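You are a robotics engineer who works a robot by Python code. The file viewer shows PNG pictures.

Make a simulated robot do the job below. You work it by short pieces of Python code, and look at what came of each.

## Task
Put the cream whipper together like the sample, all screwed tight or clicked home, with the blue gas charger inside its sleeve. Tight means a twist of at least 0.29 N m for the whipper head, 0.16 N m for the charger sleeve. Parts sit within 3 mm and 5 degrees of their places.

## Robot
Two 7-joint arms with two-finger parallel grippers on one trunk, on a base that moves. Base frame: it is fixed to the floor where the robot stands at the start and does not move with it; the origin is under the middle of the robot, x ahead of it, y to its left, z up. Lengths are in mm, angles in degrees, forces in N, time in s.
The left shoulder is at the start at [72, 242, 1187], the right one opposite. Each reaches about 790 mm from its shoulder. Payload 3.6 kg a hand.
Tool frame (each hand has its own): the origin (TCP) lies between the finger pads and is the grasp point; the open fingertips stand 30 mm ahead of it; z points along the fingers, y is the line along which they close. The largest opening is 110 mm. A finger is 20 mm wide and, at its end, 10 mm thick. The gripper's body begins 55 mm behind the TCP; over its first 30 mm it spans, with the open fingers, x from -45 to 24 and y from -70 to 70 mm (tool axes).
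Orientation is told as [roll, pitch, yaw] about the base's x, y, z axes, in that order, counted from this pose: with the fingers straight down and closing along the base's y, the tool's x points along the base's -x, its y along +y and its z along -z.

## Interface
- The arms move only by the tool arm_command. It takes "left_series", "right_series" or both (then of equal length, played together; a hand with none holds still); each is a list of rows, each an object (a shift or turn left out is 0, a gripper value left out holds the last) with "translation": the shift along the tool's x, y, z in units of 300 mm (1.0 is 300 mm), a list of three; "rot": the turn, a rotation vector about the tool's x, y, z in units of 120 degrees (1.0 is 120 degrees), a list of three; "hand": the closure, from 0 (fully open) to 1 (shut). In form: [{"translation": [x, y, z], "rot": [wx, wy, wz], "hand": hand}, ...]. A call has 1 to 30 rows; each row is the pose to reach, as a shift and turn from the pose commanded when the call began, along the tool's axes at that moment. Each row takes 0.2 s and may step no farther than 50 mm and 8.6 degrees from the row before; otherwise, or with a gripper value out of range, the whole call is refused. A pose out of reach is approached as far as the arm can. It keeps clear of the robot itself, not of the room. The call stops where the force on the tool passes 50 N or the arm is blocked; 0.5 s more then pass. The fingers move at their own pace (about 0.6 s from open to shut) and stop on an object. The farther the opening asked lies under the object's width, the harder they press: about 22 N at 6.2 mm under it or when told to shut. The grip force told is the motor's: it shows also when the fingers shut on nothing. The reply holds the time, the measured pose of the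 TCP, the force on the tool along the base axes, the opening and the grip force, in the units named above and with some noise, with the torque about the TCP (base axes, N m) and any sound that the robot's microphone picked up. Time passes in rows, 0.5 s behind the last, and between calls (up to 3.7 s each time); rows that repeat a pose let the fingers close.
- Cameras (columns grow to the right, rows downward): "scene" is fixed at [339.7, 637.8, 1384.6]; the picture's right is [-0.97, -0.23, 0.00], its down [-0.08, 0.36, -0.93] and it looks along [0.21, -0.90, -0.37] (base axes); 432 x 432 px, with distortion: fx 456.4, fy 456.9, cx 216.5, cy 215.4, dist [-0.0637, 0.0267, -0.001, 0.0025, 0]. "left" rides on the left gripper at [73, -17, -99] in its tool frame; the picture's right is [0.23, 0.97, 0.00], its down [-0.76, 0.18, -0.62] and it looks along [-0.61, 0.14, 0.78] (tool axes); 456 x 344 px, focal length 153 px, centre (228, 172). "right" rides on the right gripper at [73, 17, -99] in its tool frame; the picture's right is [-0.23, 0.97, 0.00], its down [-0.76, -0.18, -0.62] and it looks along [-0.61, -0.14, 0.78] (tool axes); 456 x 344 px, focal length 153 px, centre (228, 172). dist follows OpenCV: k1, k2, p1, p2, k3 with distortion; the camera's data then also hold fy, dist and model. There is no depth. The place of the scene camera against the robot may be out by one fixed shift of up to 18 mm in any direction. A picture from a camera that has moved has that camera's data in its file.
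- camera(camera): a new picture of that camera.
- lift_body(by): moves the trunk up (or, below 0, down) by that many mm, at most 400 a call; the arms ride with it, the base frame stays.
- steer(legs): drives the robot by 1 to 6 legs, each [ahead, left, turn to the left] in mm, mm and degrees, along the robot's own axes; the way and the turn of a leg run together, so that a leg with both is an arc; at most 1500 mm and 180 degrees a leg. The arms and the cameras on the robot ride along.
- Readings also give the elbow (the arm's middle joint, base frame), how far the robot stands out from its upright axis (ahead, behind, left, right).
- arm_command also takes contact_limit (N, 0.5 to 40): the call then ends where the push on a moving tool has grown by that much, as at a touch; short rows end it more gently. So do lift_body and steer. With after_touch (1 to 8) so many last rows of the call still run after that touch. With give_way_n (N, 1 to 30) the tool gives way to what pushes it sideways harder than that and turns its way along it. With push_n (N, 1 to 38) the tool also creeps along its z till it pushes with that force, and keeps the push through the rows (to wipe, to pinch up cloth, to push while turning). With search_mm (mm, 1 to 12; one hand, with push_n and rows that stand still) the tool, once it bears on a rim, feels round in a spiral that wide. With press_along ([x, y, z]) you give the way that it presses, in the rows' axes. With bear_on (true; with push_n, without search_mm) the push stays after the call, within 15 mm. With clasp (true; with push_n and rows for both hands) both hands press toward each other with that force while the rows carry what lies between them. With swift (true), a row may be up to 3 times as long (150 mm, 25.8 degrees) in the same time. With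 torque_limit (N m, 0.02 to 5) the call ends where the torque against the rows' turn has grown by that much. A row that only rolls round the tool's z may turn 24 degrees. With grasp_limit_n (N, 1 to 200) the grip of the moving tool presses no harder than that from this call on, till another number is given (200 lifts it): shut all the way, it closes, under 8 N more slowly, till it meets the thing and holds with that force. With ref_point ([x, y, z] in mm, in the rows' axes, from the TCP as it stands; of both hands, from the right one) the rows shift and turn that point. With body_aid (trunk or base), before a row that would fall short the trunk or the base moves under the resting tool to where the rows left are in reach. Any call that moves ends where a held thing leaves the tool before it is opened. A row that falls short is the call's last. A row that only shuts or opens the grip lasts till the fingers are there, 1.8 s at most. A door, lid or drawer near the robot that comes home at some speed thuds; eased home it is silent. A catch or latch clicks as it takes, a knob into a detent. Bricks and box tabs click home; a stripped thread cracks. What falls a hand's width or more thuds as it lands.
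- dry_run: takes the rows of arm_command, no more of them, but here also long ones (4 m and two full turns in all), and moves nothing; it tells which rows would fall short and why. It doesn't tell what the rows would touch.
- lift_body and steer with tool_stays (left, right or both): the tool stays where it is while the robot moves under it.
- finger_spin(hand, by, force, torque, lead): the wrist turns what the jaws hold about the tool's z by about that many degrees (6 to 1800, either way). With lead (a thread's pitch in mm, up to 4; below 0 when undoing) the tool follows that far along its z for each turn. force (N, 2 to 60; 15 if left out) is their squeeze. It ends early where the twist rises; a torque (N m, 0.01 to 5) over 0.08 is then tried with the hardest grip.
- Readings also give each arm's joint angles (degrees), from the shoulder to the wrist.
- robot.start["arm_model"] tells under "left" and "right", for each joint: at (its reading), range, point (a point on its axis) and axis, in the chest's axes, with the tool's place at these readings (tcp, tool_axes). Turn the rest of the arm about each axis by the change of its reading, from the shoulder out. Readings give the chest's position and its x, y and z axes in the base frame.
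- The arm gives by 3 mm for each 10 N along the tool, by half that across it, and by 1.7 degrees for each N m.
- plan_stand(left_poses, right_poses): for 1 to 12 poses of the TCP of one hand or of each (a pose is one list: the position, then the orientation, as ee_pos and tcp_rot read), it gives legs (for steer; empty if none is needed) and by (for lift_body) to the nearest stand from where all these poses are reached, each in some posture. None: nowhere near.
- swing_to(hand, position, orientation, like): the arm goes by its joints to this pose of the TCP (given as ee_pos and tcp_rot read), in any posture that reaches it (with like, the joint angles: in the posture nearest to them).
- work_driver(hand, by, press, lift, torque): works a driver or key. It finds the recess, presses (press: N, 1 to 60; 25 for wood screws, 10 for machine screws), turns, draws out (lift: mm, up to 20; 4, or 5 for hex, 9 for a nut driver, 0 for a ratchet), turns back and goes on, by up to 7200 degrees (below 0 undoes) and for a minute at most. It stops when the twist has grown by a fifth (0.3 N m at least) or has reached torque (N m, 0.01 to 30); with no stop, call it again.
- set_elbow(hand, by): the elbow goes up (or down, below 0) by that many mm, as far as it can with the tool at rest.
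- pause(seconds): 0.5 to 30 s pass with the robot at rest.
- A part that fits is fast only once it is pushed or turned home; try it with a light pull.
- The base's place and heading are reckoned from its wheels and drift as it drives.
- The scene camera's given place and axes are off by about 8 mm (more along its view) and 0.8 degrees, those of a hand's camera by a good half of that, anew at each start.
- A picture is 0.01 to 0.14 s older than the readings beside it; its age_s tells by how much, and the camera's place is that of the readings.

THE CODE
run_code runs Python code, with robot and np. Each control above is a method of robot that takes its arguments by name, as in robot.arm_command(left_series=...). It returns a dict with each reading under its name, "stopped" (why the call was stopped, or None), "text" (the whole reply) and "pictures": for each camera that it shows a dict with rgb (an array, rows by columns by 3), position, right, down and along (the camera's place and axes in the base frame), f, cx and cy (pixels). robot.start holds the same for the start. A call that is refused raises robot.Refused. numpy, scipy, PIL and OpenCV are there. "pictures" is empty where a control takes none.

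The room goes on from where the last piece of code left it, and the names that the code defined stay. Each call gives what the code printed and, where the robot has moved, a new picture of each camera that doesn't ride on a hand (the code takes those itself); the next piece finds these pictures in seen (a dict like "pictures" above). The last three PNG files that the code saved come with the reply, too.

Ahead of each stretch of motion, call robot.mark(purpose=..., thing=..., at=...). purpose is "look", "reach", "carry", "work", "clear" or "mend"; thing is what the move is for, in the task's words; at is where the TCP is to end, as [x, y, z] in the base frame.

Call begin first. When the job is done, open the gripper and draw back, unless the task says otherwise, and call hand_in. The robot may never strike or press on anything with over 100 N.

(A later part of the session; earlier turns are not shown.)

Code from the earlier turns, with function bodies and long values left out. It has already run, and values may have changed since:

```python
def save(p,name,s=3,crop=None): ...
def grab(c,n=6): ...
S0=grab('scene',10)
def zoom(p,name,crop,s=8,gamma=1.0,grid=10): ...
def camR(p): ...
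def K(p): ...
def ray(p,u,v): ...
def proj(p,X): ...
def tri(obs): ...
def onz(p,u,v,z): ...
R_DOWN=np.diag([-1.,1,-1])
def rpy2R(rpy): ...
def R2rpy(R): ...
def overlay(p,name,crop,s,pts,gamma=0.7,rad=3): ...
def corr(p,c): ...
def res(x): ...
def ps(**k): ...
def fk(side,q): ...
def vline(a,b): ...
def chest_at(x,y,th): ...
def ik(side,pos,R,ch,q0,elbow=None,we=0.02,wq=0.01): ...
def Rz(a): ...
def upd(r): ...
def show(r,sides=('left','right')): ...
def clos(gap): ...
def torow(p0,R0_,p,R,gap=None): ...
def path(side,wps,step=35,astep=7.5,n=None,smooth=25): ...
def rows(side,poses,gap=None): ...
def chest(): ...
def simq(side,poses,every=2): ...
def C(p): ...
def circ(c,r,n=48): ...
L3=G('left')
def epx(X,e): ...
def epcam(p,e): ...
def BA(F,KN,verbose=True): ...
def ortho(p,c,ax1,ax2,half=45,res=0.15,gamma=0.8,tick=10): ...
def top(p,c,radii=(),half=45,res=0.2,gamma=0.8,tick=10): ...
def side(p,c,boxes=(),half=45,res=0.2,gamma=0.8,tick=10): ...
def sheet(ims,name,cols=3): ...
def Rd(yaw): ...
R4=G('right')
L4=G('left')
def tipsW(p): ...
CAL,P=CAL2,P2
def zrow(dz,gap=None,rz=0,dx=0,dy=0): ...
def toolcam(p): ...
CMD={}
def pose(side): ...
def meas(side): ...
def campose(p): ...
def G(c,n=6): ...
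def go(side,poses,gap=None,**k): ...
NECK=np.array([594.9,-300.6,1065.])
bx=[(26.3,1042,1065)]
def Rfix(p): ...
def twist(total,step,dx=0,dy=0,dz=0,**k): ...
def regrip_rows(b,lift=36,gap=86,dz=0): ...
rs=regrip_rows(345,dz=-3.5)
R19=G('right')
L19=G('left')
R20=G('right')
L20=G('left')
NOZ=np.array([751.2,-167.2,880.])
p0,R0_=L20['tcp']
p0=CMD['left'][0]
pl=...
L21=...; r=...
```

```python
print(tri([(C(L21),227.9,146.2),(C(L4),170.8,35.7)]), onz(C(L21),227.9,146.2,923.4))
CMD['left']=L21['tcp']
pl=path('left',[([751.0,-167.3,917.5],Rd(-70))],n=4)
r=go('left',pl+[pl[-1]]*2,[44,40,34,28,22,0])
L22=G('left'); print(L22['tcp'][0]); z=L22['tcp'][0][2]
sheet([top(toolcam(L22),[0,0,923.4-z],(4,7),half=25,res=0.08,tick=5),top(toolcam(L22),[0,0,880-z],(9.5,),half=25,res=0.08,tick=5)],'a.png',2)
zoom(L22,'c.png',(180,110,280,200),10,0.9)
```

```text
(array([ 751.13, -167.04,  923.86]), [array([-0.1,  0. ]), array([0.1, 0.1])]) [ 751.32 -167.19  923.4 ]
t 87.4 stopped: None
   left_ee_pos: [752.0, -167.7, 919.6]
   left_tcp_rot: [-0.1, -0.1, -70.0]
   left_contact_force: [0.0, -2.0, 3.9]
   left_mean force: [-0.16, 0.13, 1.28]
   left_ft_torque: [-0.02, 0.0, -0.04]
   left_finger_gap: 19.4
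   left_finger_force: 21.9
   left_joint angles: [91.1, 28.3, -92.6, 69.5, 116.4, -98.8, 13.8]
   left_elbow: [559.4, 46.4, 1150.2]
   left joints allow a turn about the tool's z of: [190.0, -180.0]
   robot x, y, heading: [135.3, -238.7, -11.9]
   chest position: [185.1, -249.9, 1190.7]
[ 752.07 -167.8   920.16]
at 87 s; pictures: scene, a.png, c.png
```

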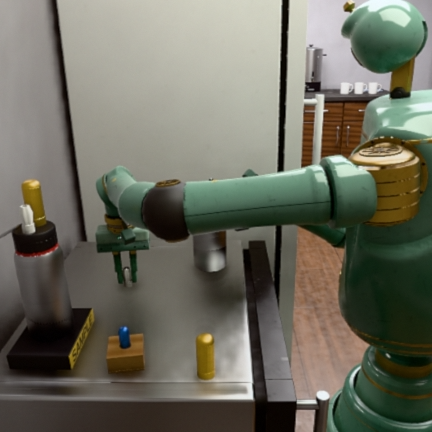

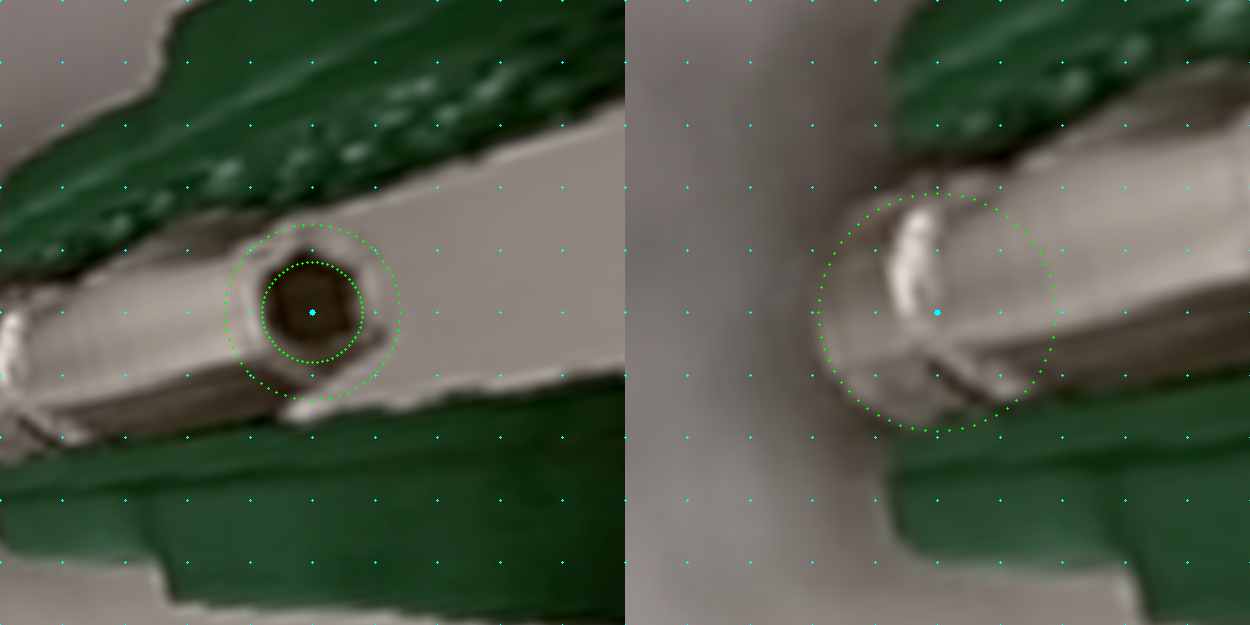

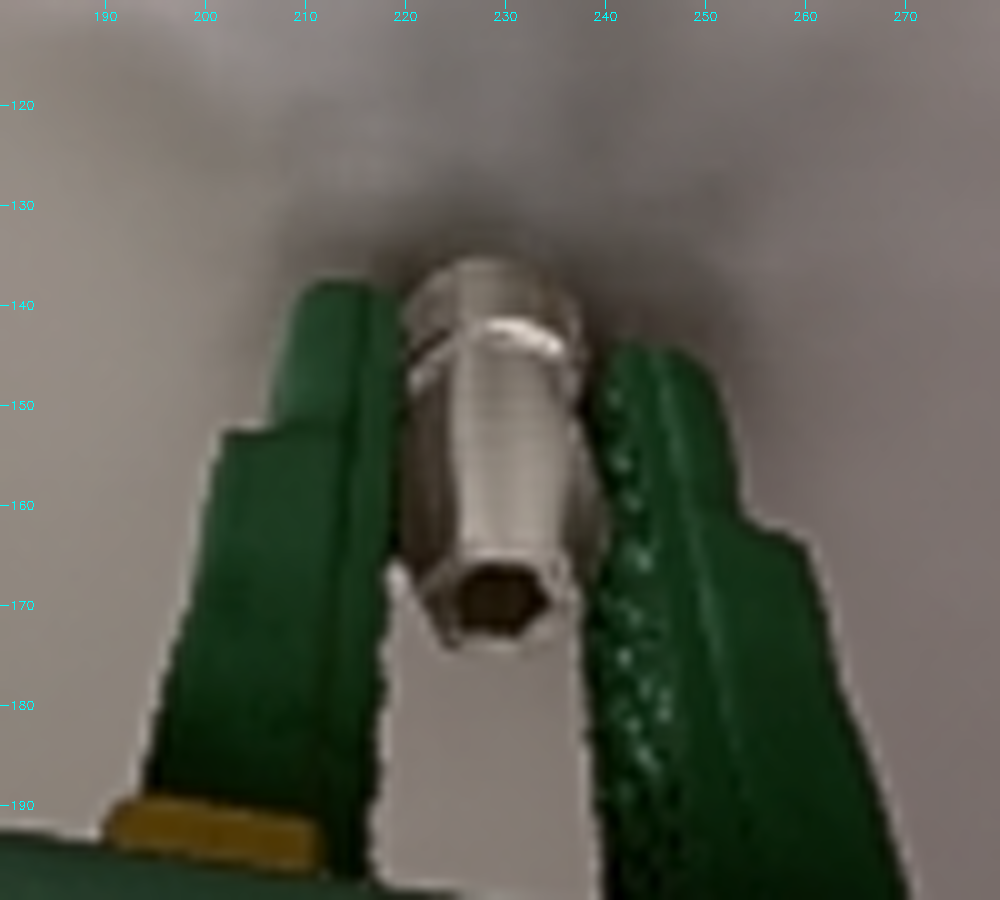

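```python
def from_top(cam_used,cam,c,px,py,z,half=50,res=0.14):
    n=int(2*half/res); X=np.array(c,float)+[(px-n/2+.5)*res,-(py-n/2+.5)*res,0]; u,v=proj(cam_used,X)[0]; return onz(cam,u,v,z),(u,v)
PIN,uvp=from_top(toolcam(L20),C(L20),[0,0,-4.4],1180-714,469,1091.4)
SOC,uvs=from_top(toolcam(L20),C(L20),[0,0,-4.4],1108-714,196,1092.3)
print(PIN,SOC)
CMD['left']=(L22['tcp'][0]-[0,0,0.8],L22['tcp'][1]); p0=CMD['left'][0]
robot.mark(purpose='carry',thing='white nozzle',at=[PIN[0],PIN[1],1121])
pl=path('left',[(p0+[-8,-8,80],Rd(-70)),([PIN[0]+55,PIN[1]+50,1160],Rd(-70)),([PIN[0],PIN[1],1160],Rd(-70)),([PIN[0],PIN[1],1142],Rd(-70))],step=36,smooth=24)
for p,_ in pl: print(p)
r=go('left',pl)
S23=G('scene');R23=G('right');L23=G('left'); print(L23['tcp'][0]); z=L23['tcp'][0][2]
sheet([top(toolcam(L23),[0,0,3.3],(4,7),half=25,res=0.11,tick=5),top(toolcam(L23),[0,0,-40.1],(9.5,),half=25,res=0.11,tick=5),top(toolcam(L23),[0,0,1091.4-z],(5.3,),half=25,res=0.11,tick=5),
  side(Rfix(R23),PIN,[(5.3,1080,1091.4)],half=25,res=0.11,tick=5),side(C(S23),PIN,[(5.3,1080,1091.4)],half=25,res=0.11,tick=5)],'a.png',3)
zoom(L23,'c.png',(170,90,290,190),10,0.7)
```

```text
[ 593.34 -320.6  1091.4 ] [ 599.35 -286.36 1092.3 ]
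[ 750.28 -169.59  937.26]
[ 747.03 -172.85  969.79]
[ 740.8  -179.04 1000.46]
[ 727.71 -192.01 1026.83]
[ 712.7  -206.87 1052.  ]
[ 697.7  -221.72 1077.18]
[ 682.69 -236.58 1102.35]
[ 667.69 -251.44 1127.53]
[ 651.89 -266.92 1150.54]
[ 631.05 -286.31 1159.94]
[ 607.24 -307.96 1159.35]
[ 593.92 -320.07 1152.71]
[ 593.34 -320.6  1142.  ]
t 90.6 stopped: None
   left_ee_pos: [593.1, -321.3, 1140.4]
   left_tcp_rot: [-0.1, 0.2, -69.9]
   left_contact_force: [-0.7, 0.8, -0.4]
   left_ft_torque: [0.02, 0.01, -0.01]
   left_finger_gap: 19.4
   left_finger_force: 22.0
   left_joint angles: [122.5, 12.5, -95.8, 86.6, 149.8, -111.2, 51.2]
   left_elbow: [541.3, -36.4, 1313.5]
   left joints allow a turn about the tool's z of: [260.0, -140.0]
   robot x, y, heading: [135.3, -238.7, -11.9]
   chest position: [185.1, -249.9, 1191.0]
[ 592.8  -320.71 1140.68]
at 91 s; pictures: scene, a.png, c.png
```

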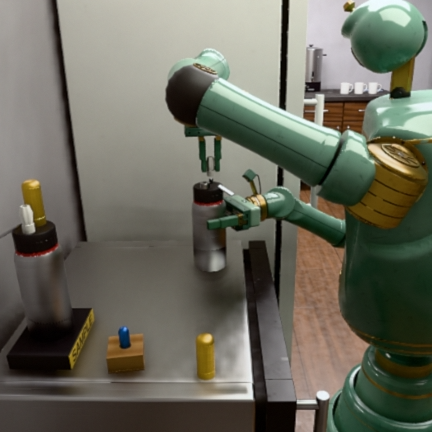

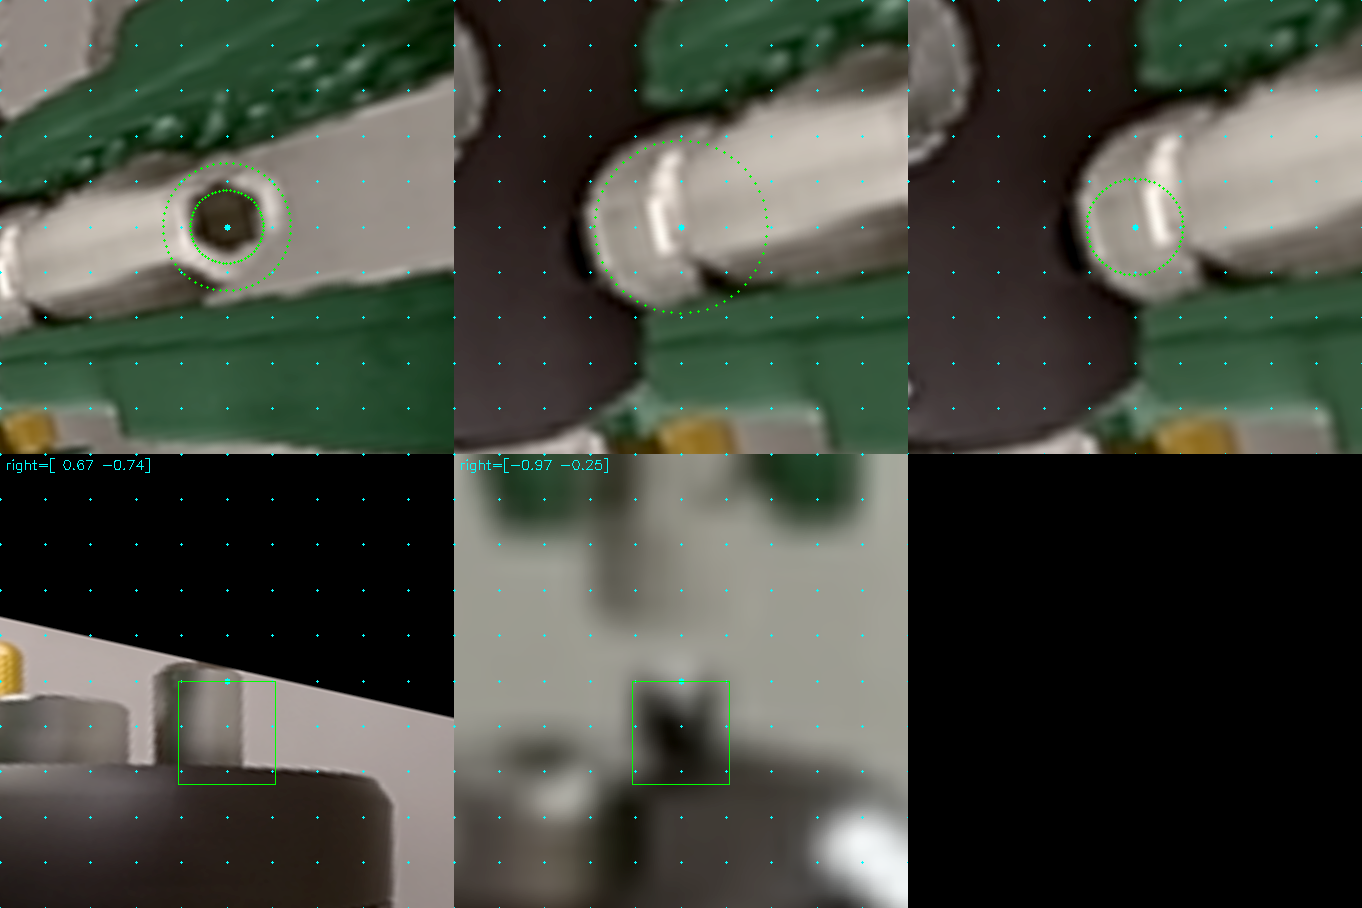

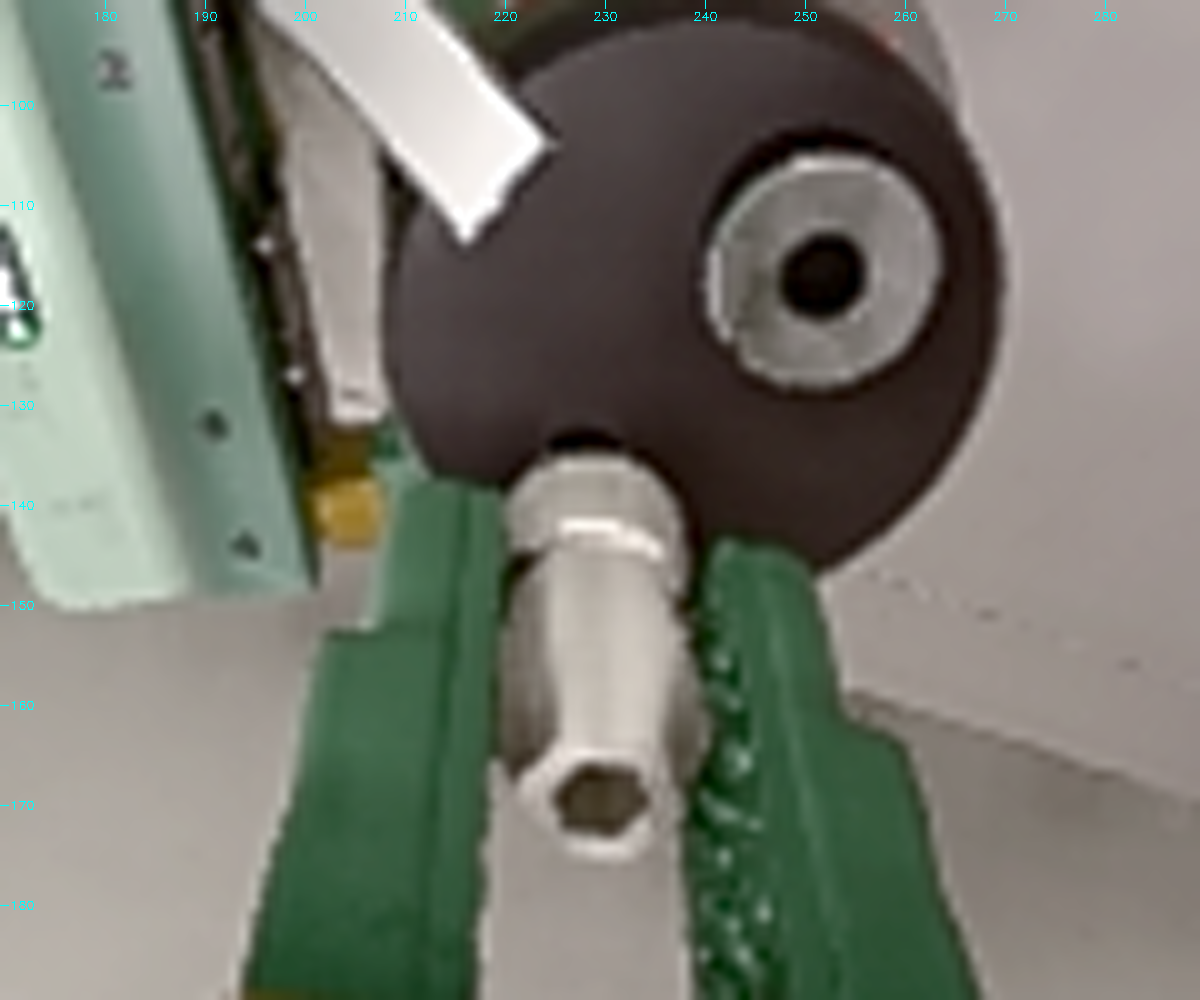

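```python
s23=onz(C(L23),251.7,117.1,1092.3); print('soc',s23,'pin via soc',s23+PIN-SOC, tri([(C(L23),251.7,117.1),(C(L20),*uvs)]))
e=onz(C(L23),228,132.3,1080.3); d=e-C(L23)['position']; d[2]=0; d/=np.linalg.norm(d); print('pin via foot',e+5*d)
p0,R0_=L23['tcp']; print('nozzle base',p0+R0_@R_DOWN@[-0.4,0.7,-40.1])
hc=np.array([596,-303,1080.3])
sheet([top(C(L23),hc,(33,),half=40,res=0.12,gamma=0.6,tick=5),top(C(L20),hc,(33,),half=40,res=0.12,gamma=0.6,tick=5)],'a.png',2)
```

```text
soc [ 598.55 -286.72 1092.3 ] pin via soc [ 592.54 -320.96 1091.4 ] (array([ 598.06, -286.41, 1093.82]), [array([ 0., -0.]), array([-0.,  0.])])
pin via foot [ 593.54 -321.48 1080.3 ]
nozzle base [ 593.21 -320.06 1100.58]
at 91 s; pictures: a.png
```

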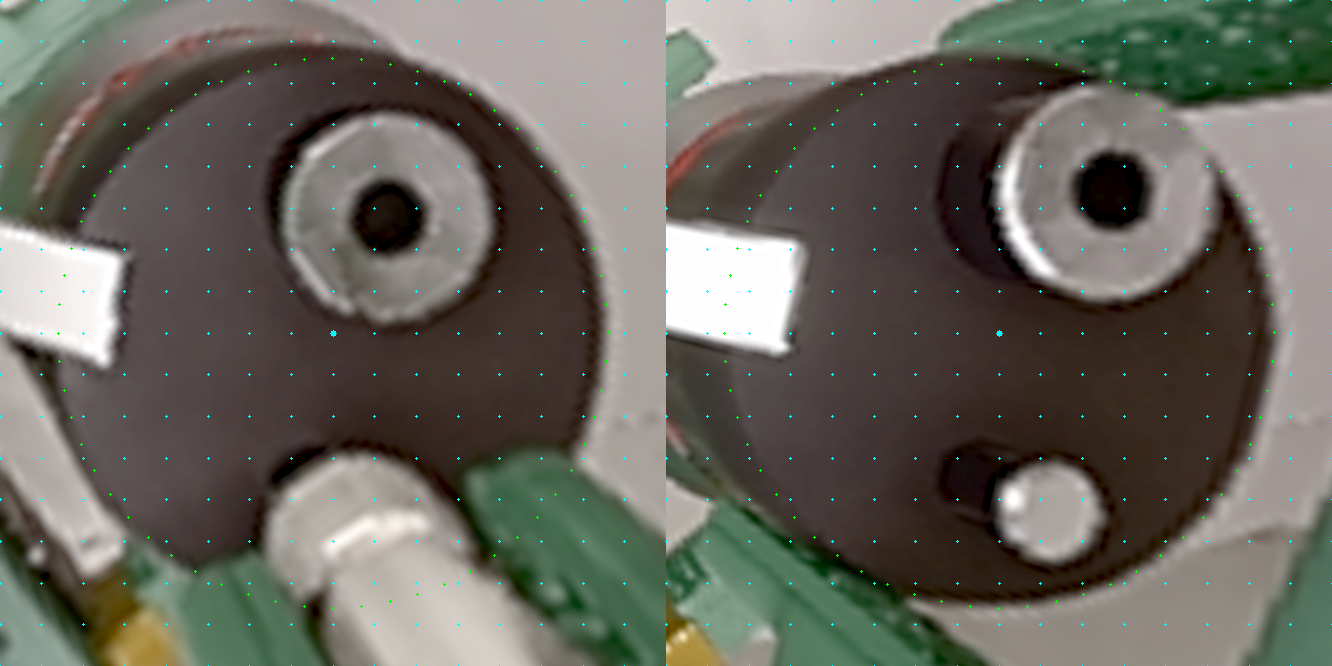

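```python
CMD['left']=L23['tcp']; p0=L23['tcp'][0]
zs=[3,6,7.5,8.7,9.9,11.1,12.5,14,15.5,17,18.5,20,21.5]
r=go('left',[(p0+[-0.1,-0.7,-z],Rd(-70)) for z in zs],contact_limit=4); print(r['right_contact_force'],r['right_ft_torque'])
def nozpics():
    global S24,R24,L24
    S24=G('scene');R24=G('right');L24=G('left'); print(L24['tcp'][0])
    sheet([top(toolcam(L24),[0,0,3.3],(4,7),half=25,res=0.11,tick=5),top(toolcam(L24),[0,0,-40.1],(9.5,),half=25,res=0.11,tick=5),
      side(Rfix(R24),PIN,[(5.3,1080,1091.4)],half=25,res=0.11,tick=5),side(C(S24),PIN,[(5.3,1080,1091.4)],half=25,res=0.11,tick=5)],'a.png',2)
nozpics()
```

```text
t 93.0 stopped: stopped in row 9 (left hand): the force on the tool changed by as much as was asked; the commanded pose now lies on the row's line, as far along as the tool got
   left_ee_pos: [592.7, -322.2, 1128.4]
   left_tcp_rot: [0.4, 0.0, -69.8]
   left_contact_force: [-1.3, 1.0, -2.0]
   left_ft_torque: [0.02, 0.04, 0.02]
   left_finger_gap: 19.4
   left_finger_force: 22.6
   left_joint angles: [121.3, 12.5, -96.2, 87.8, 147.6, -109.8, 51.4]
   left_elbow: [543.3, -37.3, 1309.2]
   left joints allow a turn about the tool's z of: [260.0, -140.0]
   robot x, y, heading: [135.3, -238.7, -11.9]
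   chest position: [185.2, -249.9, 1190.9]
   stopped in row 9 (left hand): the force on the tool changed by as much as was asked; the commanded pose now lies on the row's line, as far along as the tool got
[-0.7, -0.8, 1.5] [0.1, -0.01, 0.0]
[ 592.56 -321.72 1128.81]
at 93 s; pictures: scene, a.png
```

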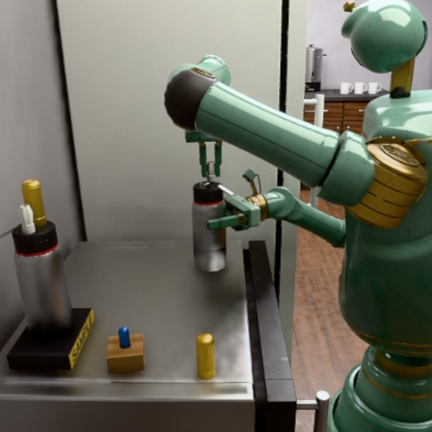

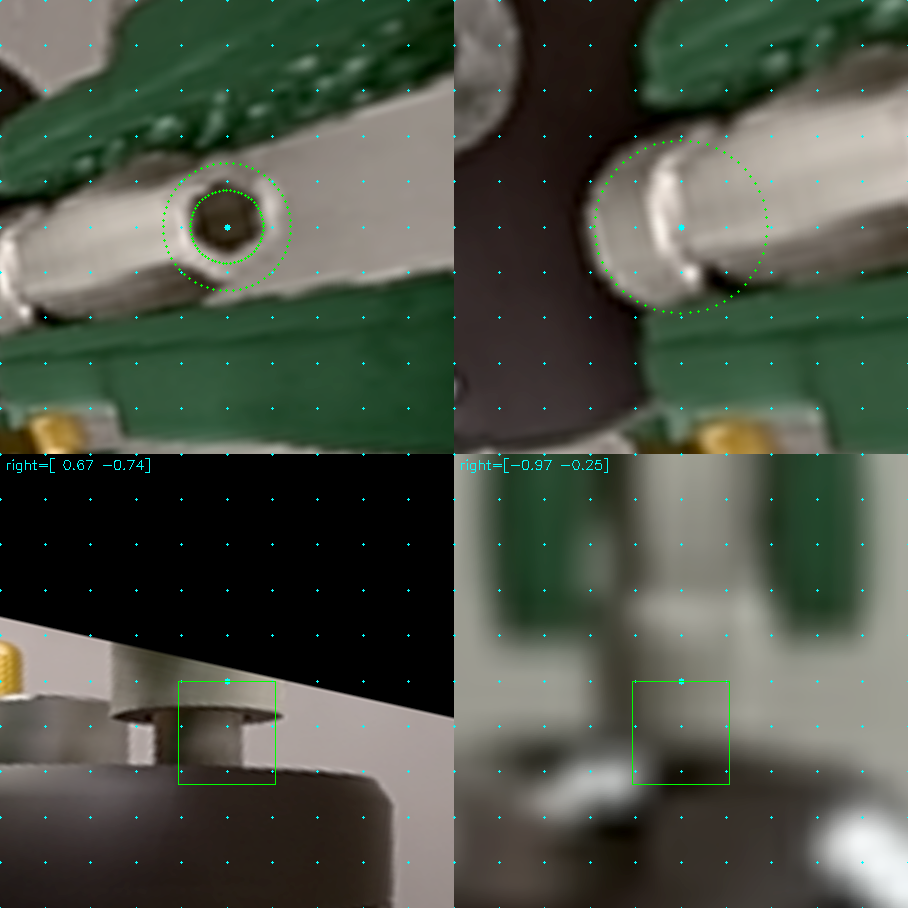

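```python
robot.mark(purpose='work',thing='white nozzle',at=[592.6,-321.7,1122.5])
r=upd(robot.arm_command(left_series=[zrow(0)]*6,push_n=16)); CMD.pop('left',None); show(r,('left',)); print(r['right_contact_force'],r['right_ft_torque'])
nozpics()
```

```text
t 94.3 stopped: None
   left_ee_pos: [590.8, -322.0, 1121.6]
   left_tcp_rot: [0.6, -0.3, -69.8]
   left_contact_force: [0.2, 0.0, 14.2]
   left_mean force: [-0.26, 0.35, 8.38]
   left_ft_torque: [0.01, -0.02, -0.04]
   left_finger_gap: 19.4
   left_finger_force: 22.2
   left_joint angles: [120.4, 12.8, -96.2, 88.6, 145.9, -108.7, 51.4]
   left_elbow: [545.3, -37.3, 1303.0]
   left joints allow a turn about the tool's z of: [260.0, -150.0]
   robot x, y, heading: [135.3, -238.7, -11.9]
   chest position: [183.6, -250.7, 1192.5]
   heard: snap
[0.9, -1.4, 1.3] [0.14, 0.0, 0.18]
[ 591.77 -321.41 1121.33]
at 94 s; pictures: scene, a.png
```

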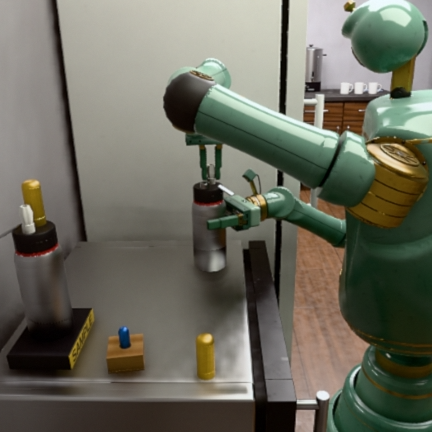

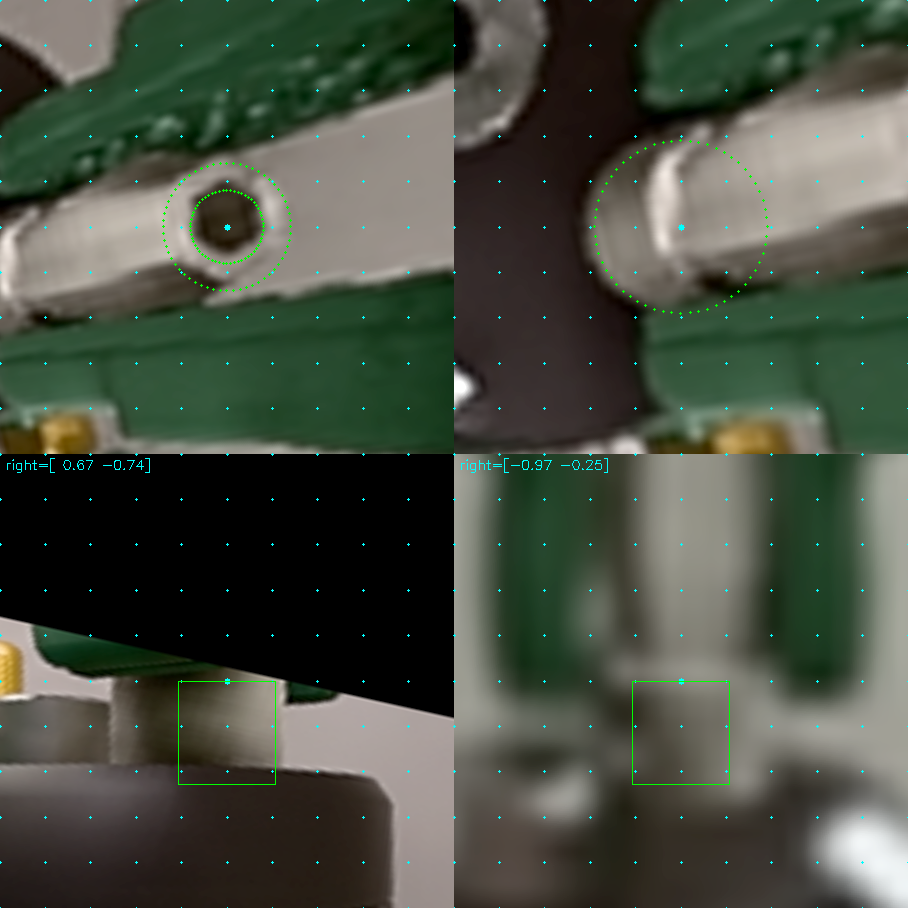

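```python
r=upd(robot.arm_command(left_series=[zrow(-3),zrow(-5.3)])); show(r,('left',)); print(r['right_contact_force'],r['right_ft_torque'])
nozpics()
```

```text
t 95.0 stopped: None
   left_ee_pos: [590.9, -322.1, 1121.5]
   left_tcp_rot: [0.4, 0.1, -70.0]
   left_contact_force: [-1.7, 2.5, 1.1]
   left_ft_torque: [0.0, -0.01, 0.0]
   left_finger_gap: 19.4
   left_finger_force: 21.8
   left_joint angles: [120.5, 12.7, -96.3, 88.4, 146.3, -108.9, 51.4]
   left_elbow: [545.5, -38.5, 1301.3]
   left joints allow a turn about the tool's z of: [260.0, -150.0]
   robot x, y, heading: [135.3, -238.7, -11.9]
   chest position: [184.0, -250.6, 1192.2]
[0.3, -1.5, 1.1] [-0.01, 0.05, -0.09]
[ 591.66 -322.3  1121.45]
at 95 s; pictures: scene, a.png
```

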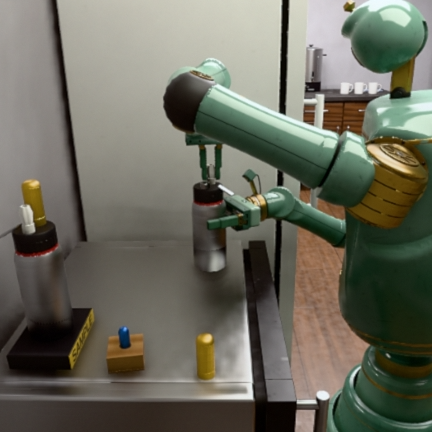

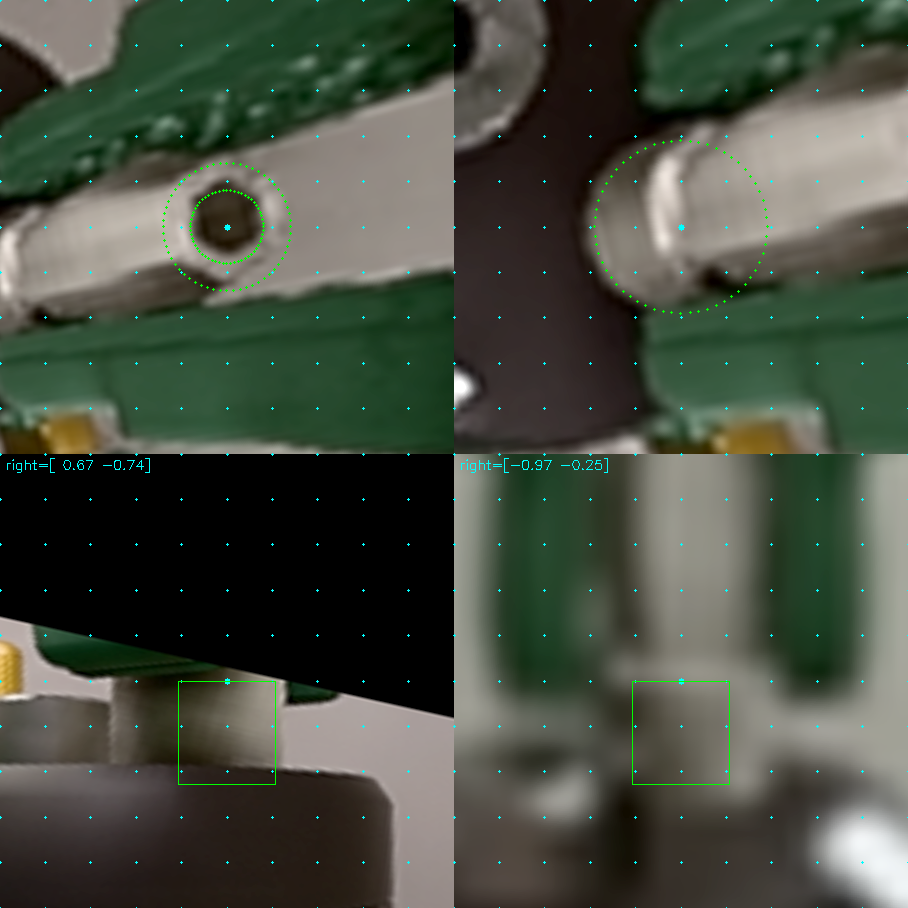

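```python
r=upd(robot.arm_command(left_series=[zrow(-1),zrow(-1.9)])); show(r,('left',)); print(r['right_contact_force'],r['right_ft_torque'])
nozpics()
```

```text
t 95.7 stopped: None
   left_ee_pos: [591.0, -321.8, 1121.6]
   left_tcp_rot: [0.4, 0.1, -70.0]
   left_contact_force: [-0.4, -1.1, -2.7]
   left_ft_torque: [-0.04, 0.06, 0.01]
   left_finger_gap: 19.4
   left_finger_force: 22.0
   left_joint angles: [120.5, 12.8, -96.3, 88.5, 146.3, -108.9, 51.4]
   left_elbow: [544.9, -34.8, 1304.8]
   left joints allow a turn about the tool's z of: [260.0, -150.0]
   robot x, y, heading: [135.3, -238.7, -11.9]
   chest position: [186.3, -250.3, 1191.6]
[-0.5, -0.9, 1.7] [0.13, 0.01, 0.01]
[ 591.72 -322.01 1121.54]
at 96 s; pictures: scene, a.png
```

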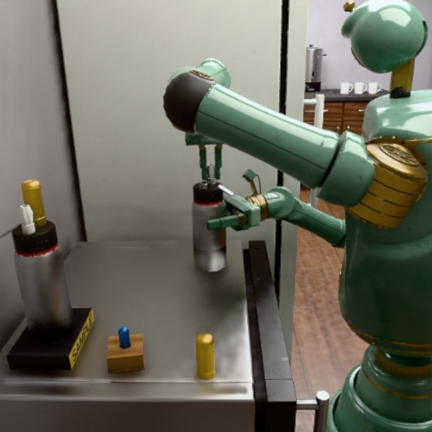

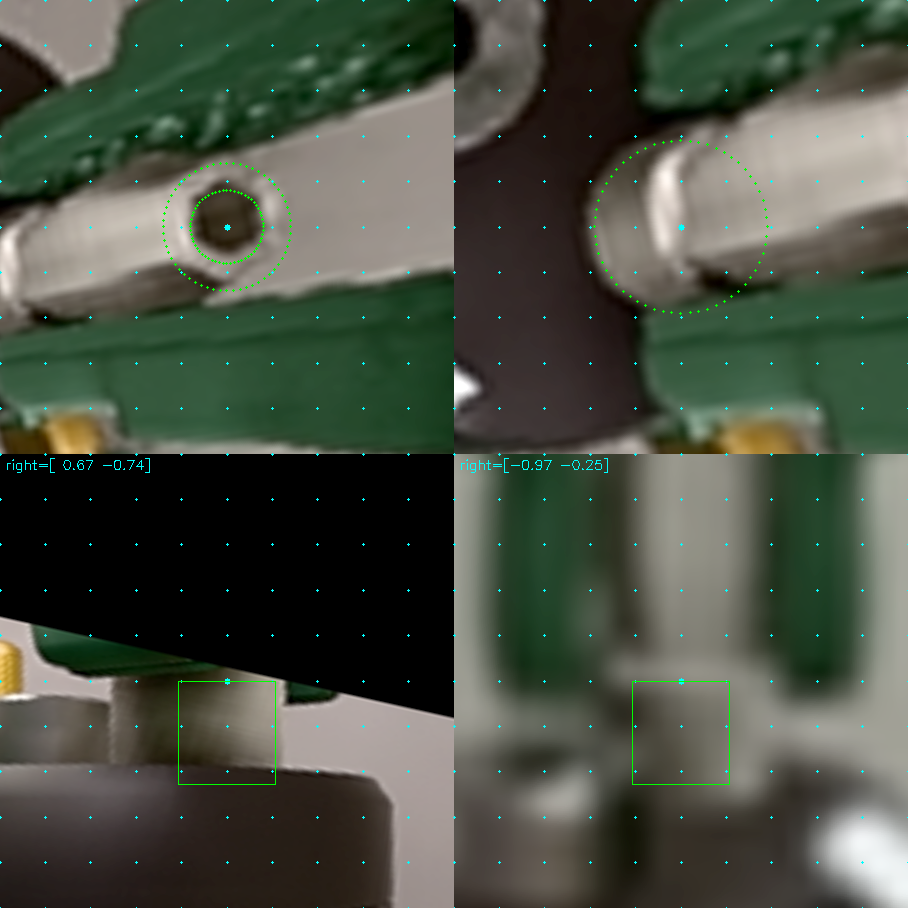

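```python
p0,R0_=L24['tcp']; CMD['left']=(p0+[0,0,1],R0_)
robot.mark(purpose='clear',thing='white nozzle',at=[p0[0],p0[1],1170])
r=go('left',[CMD['left']],42)
CHG=np.array([648.7,76.3,939.8])
if r['left_finger_gap']>36:
    L=G('left',1); CMD['left']=L['tcp']; p0=L['tcp'][0]
    robot.mark(purpose='reach',thing='blue gas charger',at=[CHG[0],CHG[1],947])
    pl=path('left',[([p0[0],p0[1],1185],Rd(-70)),([604,-215,1170],Rd(-70)),([CHG[0],CHG[1],1030],Rd(-70)),([CHG[0],CHG[1],992],Rd(-70))],step=40,smooth=24)
    simq('left',pl,1)
    r=go('left',pl,42)
    S25=G('scene');R25=G('right');L25=G('left'); print(L25['tcp'][0])
    bxc=[(9,911,938)]
    sheet([side(C(S25),NECK+[0,0,20],half=50,res=0.2),side(C(L25),CHG-[0,0,10],bxc,half=35,res=0.14,tick=5),side(C(S0),CHG-[0,0,10],bxc,half=35,res=0.14,tick=5),side(C(R4),CHG-[0,0,10],bxc,half=35,res=0.14,tick=5),top(C(L25),[CHG[0],CHG[1],911],(10.5,),half=35,res=0.14,tick=5),top(C(L25),[CHG[0],CHG[1],938],(9,),half=35,res=0.14,tick=5)],'a.png',3)
    zoom(L25,'c.png',(180,90,280,180),10,0.9)
```

```text
t 96.2 stopped: None
   left_ee_pos: [592.2, -322.0, 1122.9]
   left_tcp_rot: [0.3, -0.2, -69.9]
   left_contact_force: [-0.9, 0.5, 0.0]
   left_mean force: [-0.6, -0.19, -0.72]
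   left_ft_torque: [-0.02, -0.03, -0.01]
   left_finger_gap: 41.5
   left_finger_force: 0.1
   left_joint angles: [120.5, 12.7, -96.3, 88.3, 146.4, -109.0, 51.3]
   left_elbow: [543.7, -38.6, 1304.4]
   left joints allow a turn about the tool's z of: [260.0, -150.0]
   robot x, y, heading: [135.3, -238.7, -11.9]
   chest position: [186.2, -250.1, 1191.7]
[ 592.53 -321.93 1144.36] [ 122.9    12.41  -95.83   86.54  149.99 -111.23   51.21] 0.0 [ 540.26  -37.61 1316.25]
[ 593.17 -316.   1176.7 ] [ 126.53   12.58  -95.49   84.01  155.47 -115.01   50.99] 0.0 [ 531.82  -34.94 1334.09]
[ 596.52 -284.75 1179.78] [ 127.23   18.06  -95.61   88.67  155.93 -115.69   50.62] 0.0 [ 531.69   -4.76 1334.86]
[ 600.66 -246.15 1174.37] [ 127.05   24.96  -95.85   94.52  155.15 -116.     49.76] 0.0 [ 530.61   32.51 1328.83]
[ 605.15 -208.56 1165.74] [ 126.43   31.65  -96.13   99.46  154.   -116.5    48.37] 0.0 [ 526.72   67.71 1319.14]
[ 610.41 -173.25 1149.93] [ 124.76   38.06  -96.36  103.75  151.63 -116.64   46.36] 0.0 [ 521.51   99.93 1304.01]
[ 615.78 -138.25 1133.11] [ 122.82   44.32  -96.54  107.11  149.08 -116.94   43.7 ] 0.0 [ 513.06  130.07 1287.46]
[ 621.15 -103.25 1116.29] [ 120.72   50.43  -96.62  109.52  146.46 -117.35   40.31] 0.0 [ 501.3   157.86 1270.63]
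[ 626.52  -68.26 1099.47] [ 118.44   56.3   -96.57  110.95  143.7  -117.67   36.12] 0.0 [ 486.78  182.83 1254.18]
[ 631.89  -33.26 1082.66] [ 116.     61.83  -96.39  111.4   140.77 -117.66   31.07] 0.0 [ 470.26  204.53 1238.85]
[ 637.26    1.74 1065.84] [ 113.46   66.89  -96.16  110.87  137.64 -117.09   25.14] 0.0 [ 452.76  222.73 1225.34]
[ 642.63   36.73 1049.02] [ 110.9    71.36  -95.97  109.35  134.38 -115.81   18.4 ] 0.0 [ 435.44  237.39 1214.12]
[ 647.4    67.81 1029.69] [ 108.11   74.82  -96.05  107.28  130.67 -113.18   11.41] 0.0 [ 421.07  247.71 1204.96]
[ 648.7    76.3  1005.72] [ 104.94   75.78  -96.67  106.76  126.37 -108.62    7.56] 0.0 [ 417.37  250.33 1198.04]
[648.7  76.3 992. ] [ 103.18   75.77  -97.12  106.76  124.02 -105.91    6.26] 0.0 [ 417.64  250.25 1194.61]
t 99.8 stopped: None
   left_ee_pos: [651.4, 77.4, 991.8]
   left_tcp_rot: [-0.2, 0.0, -70.5]
   left_contact_force: [0.0, -0.4, 0.4]
   left_ft_torque: [0.0, 0.02, -0.02]
   left_finger_gap: 41.5
   left_finger_force: 0.0
   left_joint angles: [101.8, 75.5, -95.4, 106.2, 124.3, -106.5, 6.0]
   left_elbow: [418.4, 249.6, 1194.3]
   left joints allow a turn about the tool's z of: [180.0, -170.0]
   robot x, y, heading: [135.3, -238.7, -11.9]
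   chest position: [186.1, -249.9, 1191.7]
[650.02  77.21 991.33]
at 100 s; pictures: scene, a.png, c.png
```

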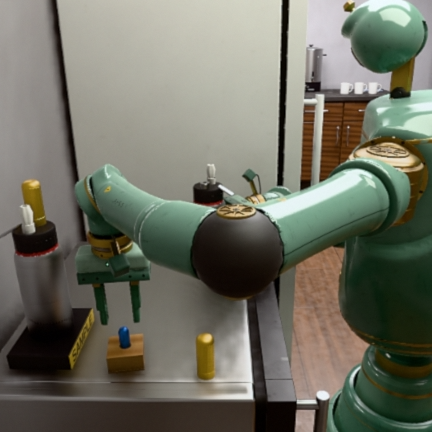

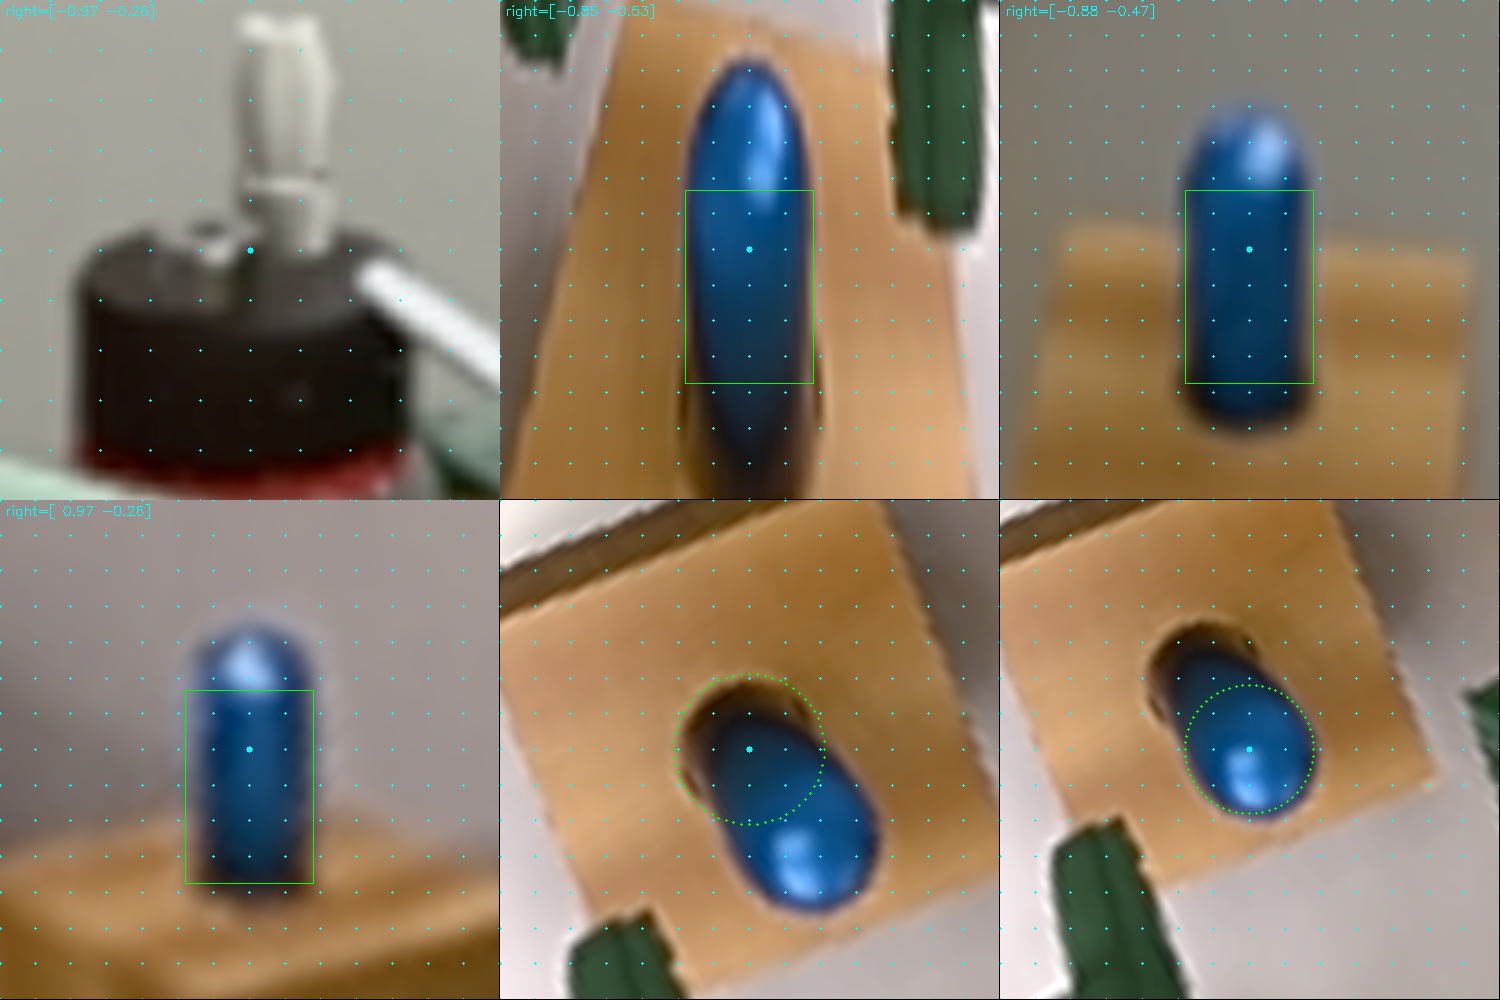

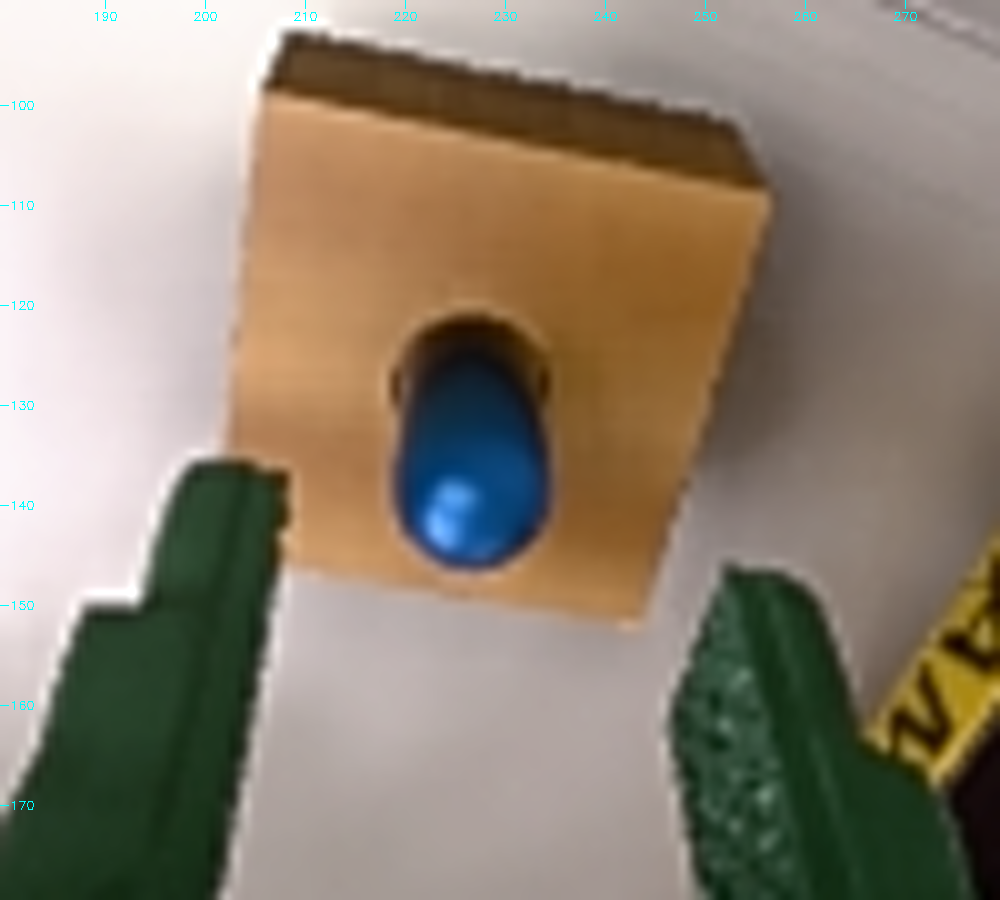

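```python
CMD['left']=L25['tcp']
pl=path('left',[([648.8,76.2,947],Rd(-70))],n=4)
r=go('left',pl+[pl[-1]]*2,[42,38,32,27,21,0])
L26=G('left'); print(L26['tcp'][0]); z=L26['tcp'][0][2]; ZC=z
sheet([top(toolcam(L26),[0,0,938-z],(9,),half=25,res=0.08,tick=5),top(toolcam(L26),[0,0,911-z],(9,),half=25,res=0.08,tick=5)],'a.png',2)
```

```text
t 101.5 stopped: None
   left_ee_pos: [648.9, 75.4, 946.4]
   left_tcp_rot: [0.0, 0.1, -69.4]
   left_contact_force: [0.1, 0.6, 0.4]
   left_mean force: [-0.21, -0.17, 0.08]
   left_ft_torque: [-0.01, 0.0, 0.04]
   left_finger_gap: 16.8
   left_finger_force: 22.1
   left_joint angles: [95.6, 75.0, -96.4, 106.0, 116.7, -98.1, 3.6]
   left_elbow: [421.7, 247.7, 1179.7]
   left joints allow a turn about the tool's z of: [180.0, -170.0]
   robot x, y, heading: [135.3, -238.7, -11.9]
   chest position: [186.1, -249.9, 1191.7]
[648.61  75.72 946.28]
at 102 s; pictures: scene, a.png
```

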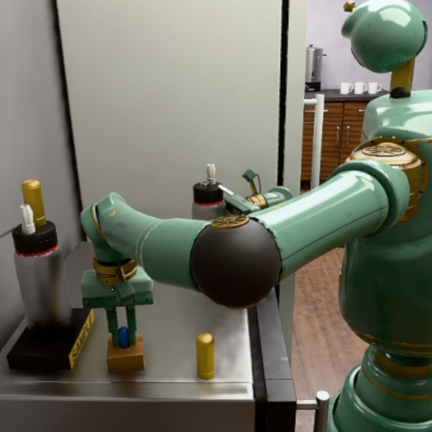

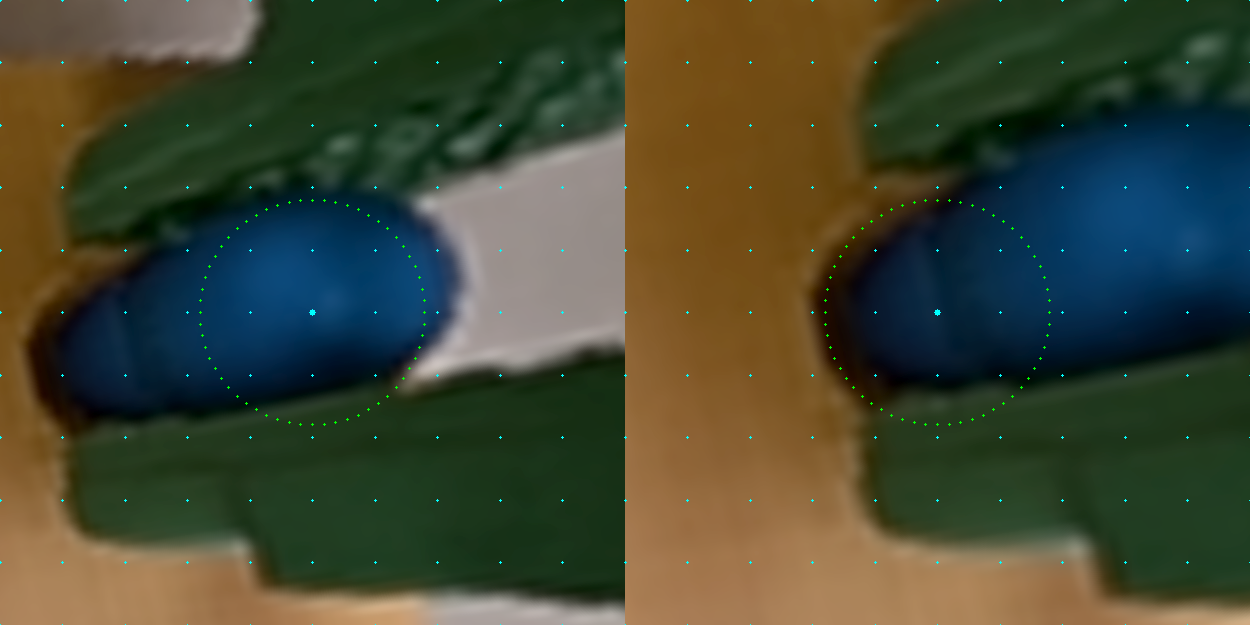

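```python
CMD['left']=L26['tcp']; p0=L26['tcp'][0]
SOC=np.array([598.1,-286.8,1093.5])
robot.mark(purpose='carry',thing='blue gas charger',at=[SOC[0],SOC[1],1148])
pl=[(p0+[0,0,10],CMD['left'][1])]+path('left',[(p0+[0,0,75],Rd(-69.7)),([607,-200,1185],Rd(-70)),([SOC[0]-.5,SOC[1],1186],Rd(-70)),([SOC[0]-.5,SOC[1],1170],Rd(-70))],step=38,smooth=22)
for p,_ in pl: print(p)
r=go('left',pl)
def chgpics(zb=-62):
    global S27,R27,L27
    S27=G('scene');R27=G('right');L27=G('left'); print(L27['tcp'][0]); z=L27['tcp'][0][2]
    sheet([top(toolcam(L27),[0,0,-8],(9,),half=25,res=0.11,tick=5),top(toolcam(L27),[0,0,zb],(4,),half=25,res=0.11,tick=5),top(toolcam(L27),[0,0,SOC[2]-z],(4.3,11.5),half=25,res=0.11,tick=5),
      side(Rfix(R27),SOC,[(11.5,1081,1093.5)],half=25,res=0.11,tick=5),side(C(S27),SOC+[0,0,30],[(11.5,1081,1093.5)],half=50,res=0.22,tick=5),side(toolcam(L27),[0,0,-35],[(9,-45,-8)],half=45,res=0.2,tick=5)],'a.png',3)
    zoom(L27,'c.png',(180,90,280,190),10,0.7)
chgpics()
```

```text
[648.61  75.72 956.28]
[648.61  75.72 966.5 ]
[ 648.56   75.35 1003.03]
[ 646.16   59.45 1030.58]
[ 641.47   28.42 1049.37]
[ 636.74   -2.92 1067.98]
[ 632.01  -34.25 1086.58]
[ 627.28  -65.59 1105.19]
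[ 622.56  -96.93 1123.8 ]
[ 617.83 -128.27 1142.41]
[ 613.1  -159.61 1161.02]
[ 608.41 -191.22 1178.65]
[ 604.19 -225.98 1185.3 ]
[ 600.23 -262.52 1185.72]
[ 597.83 -284.63 1180.66]
[ 597.6 -286.8 1170. ]
t 105.1 stopped: None
   left_ee_pos: [594.7, -286.4, 1171.3]
   left_tcp_rot: [0.2, -0.3, -70.3]
   left_contact_force: [0.1, -0.3, -1.2]
   left_ft_torque: [0.01, 0.0, -0.03]
   left_finger_gap: 16.8
   left_finger_force: 22.4
   left_joint angles: [126.3, 18.1, -95.5, 89.7, 154.2, -114.4, 50.5]
   left_elbow: [533.4, -6.2, 1331.7]
   left joints allow a turn about the tool's z of: [260.0, -140.0]
   robot x, y, heading: [135.3, -238.7, -11.9]
   chest position: [186.3, -249.9, 1191.3]
[ 595.53 -286.38 1171.13]
at 105 s; pictures: scene, a.png, c.png
```

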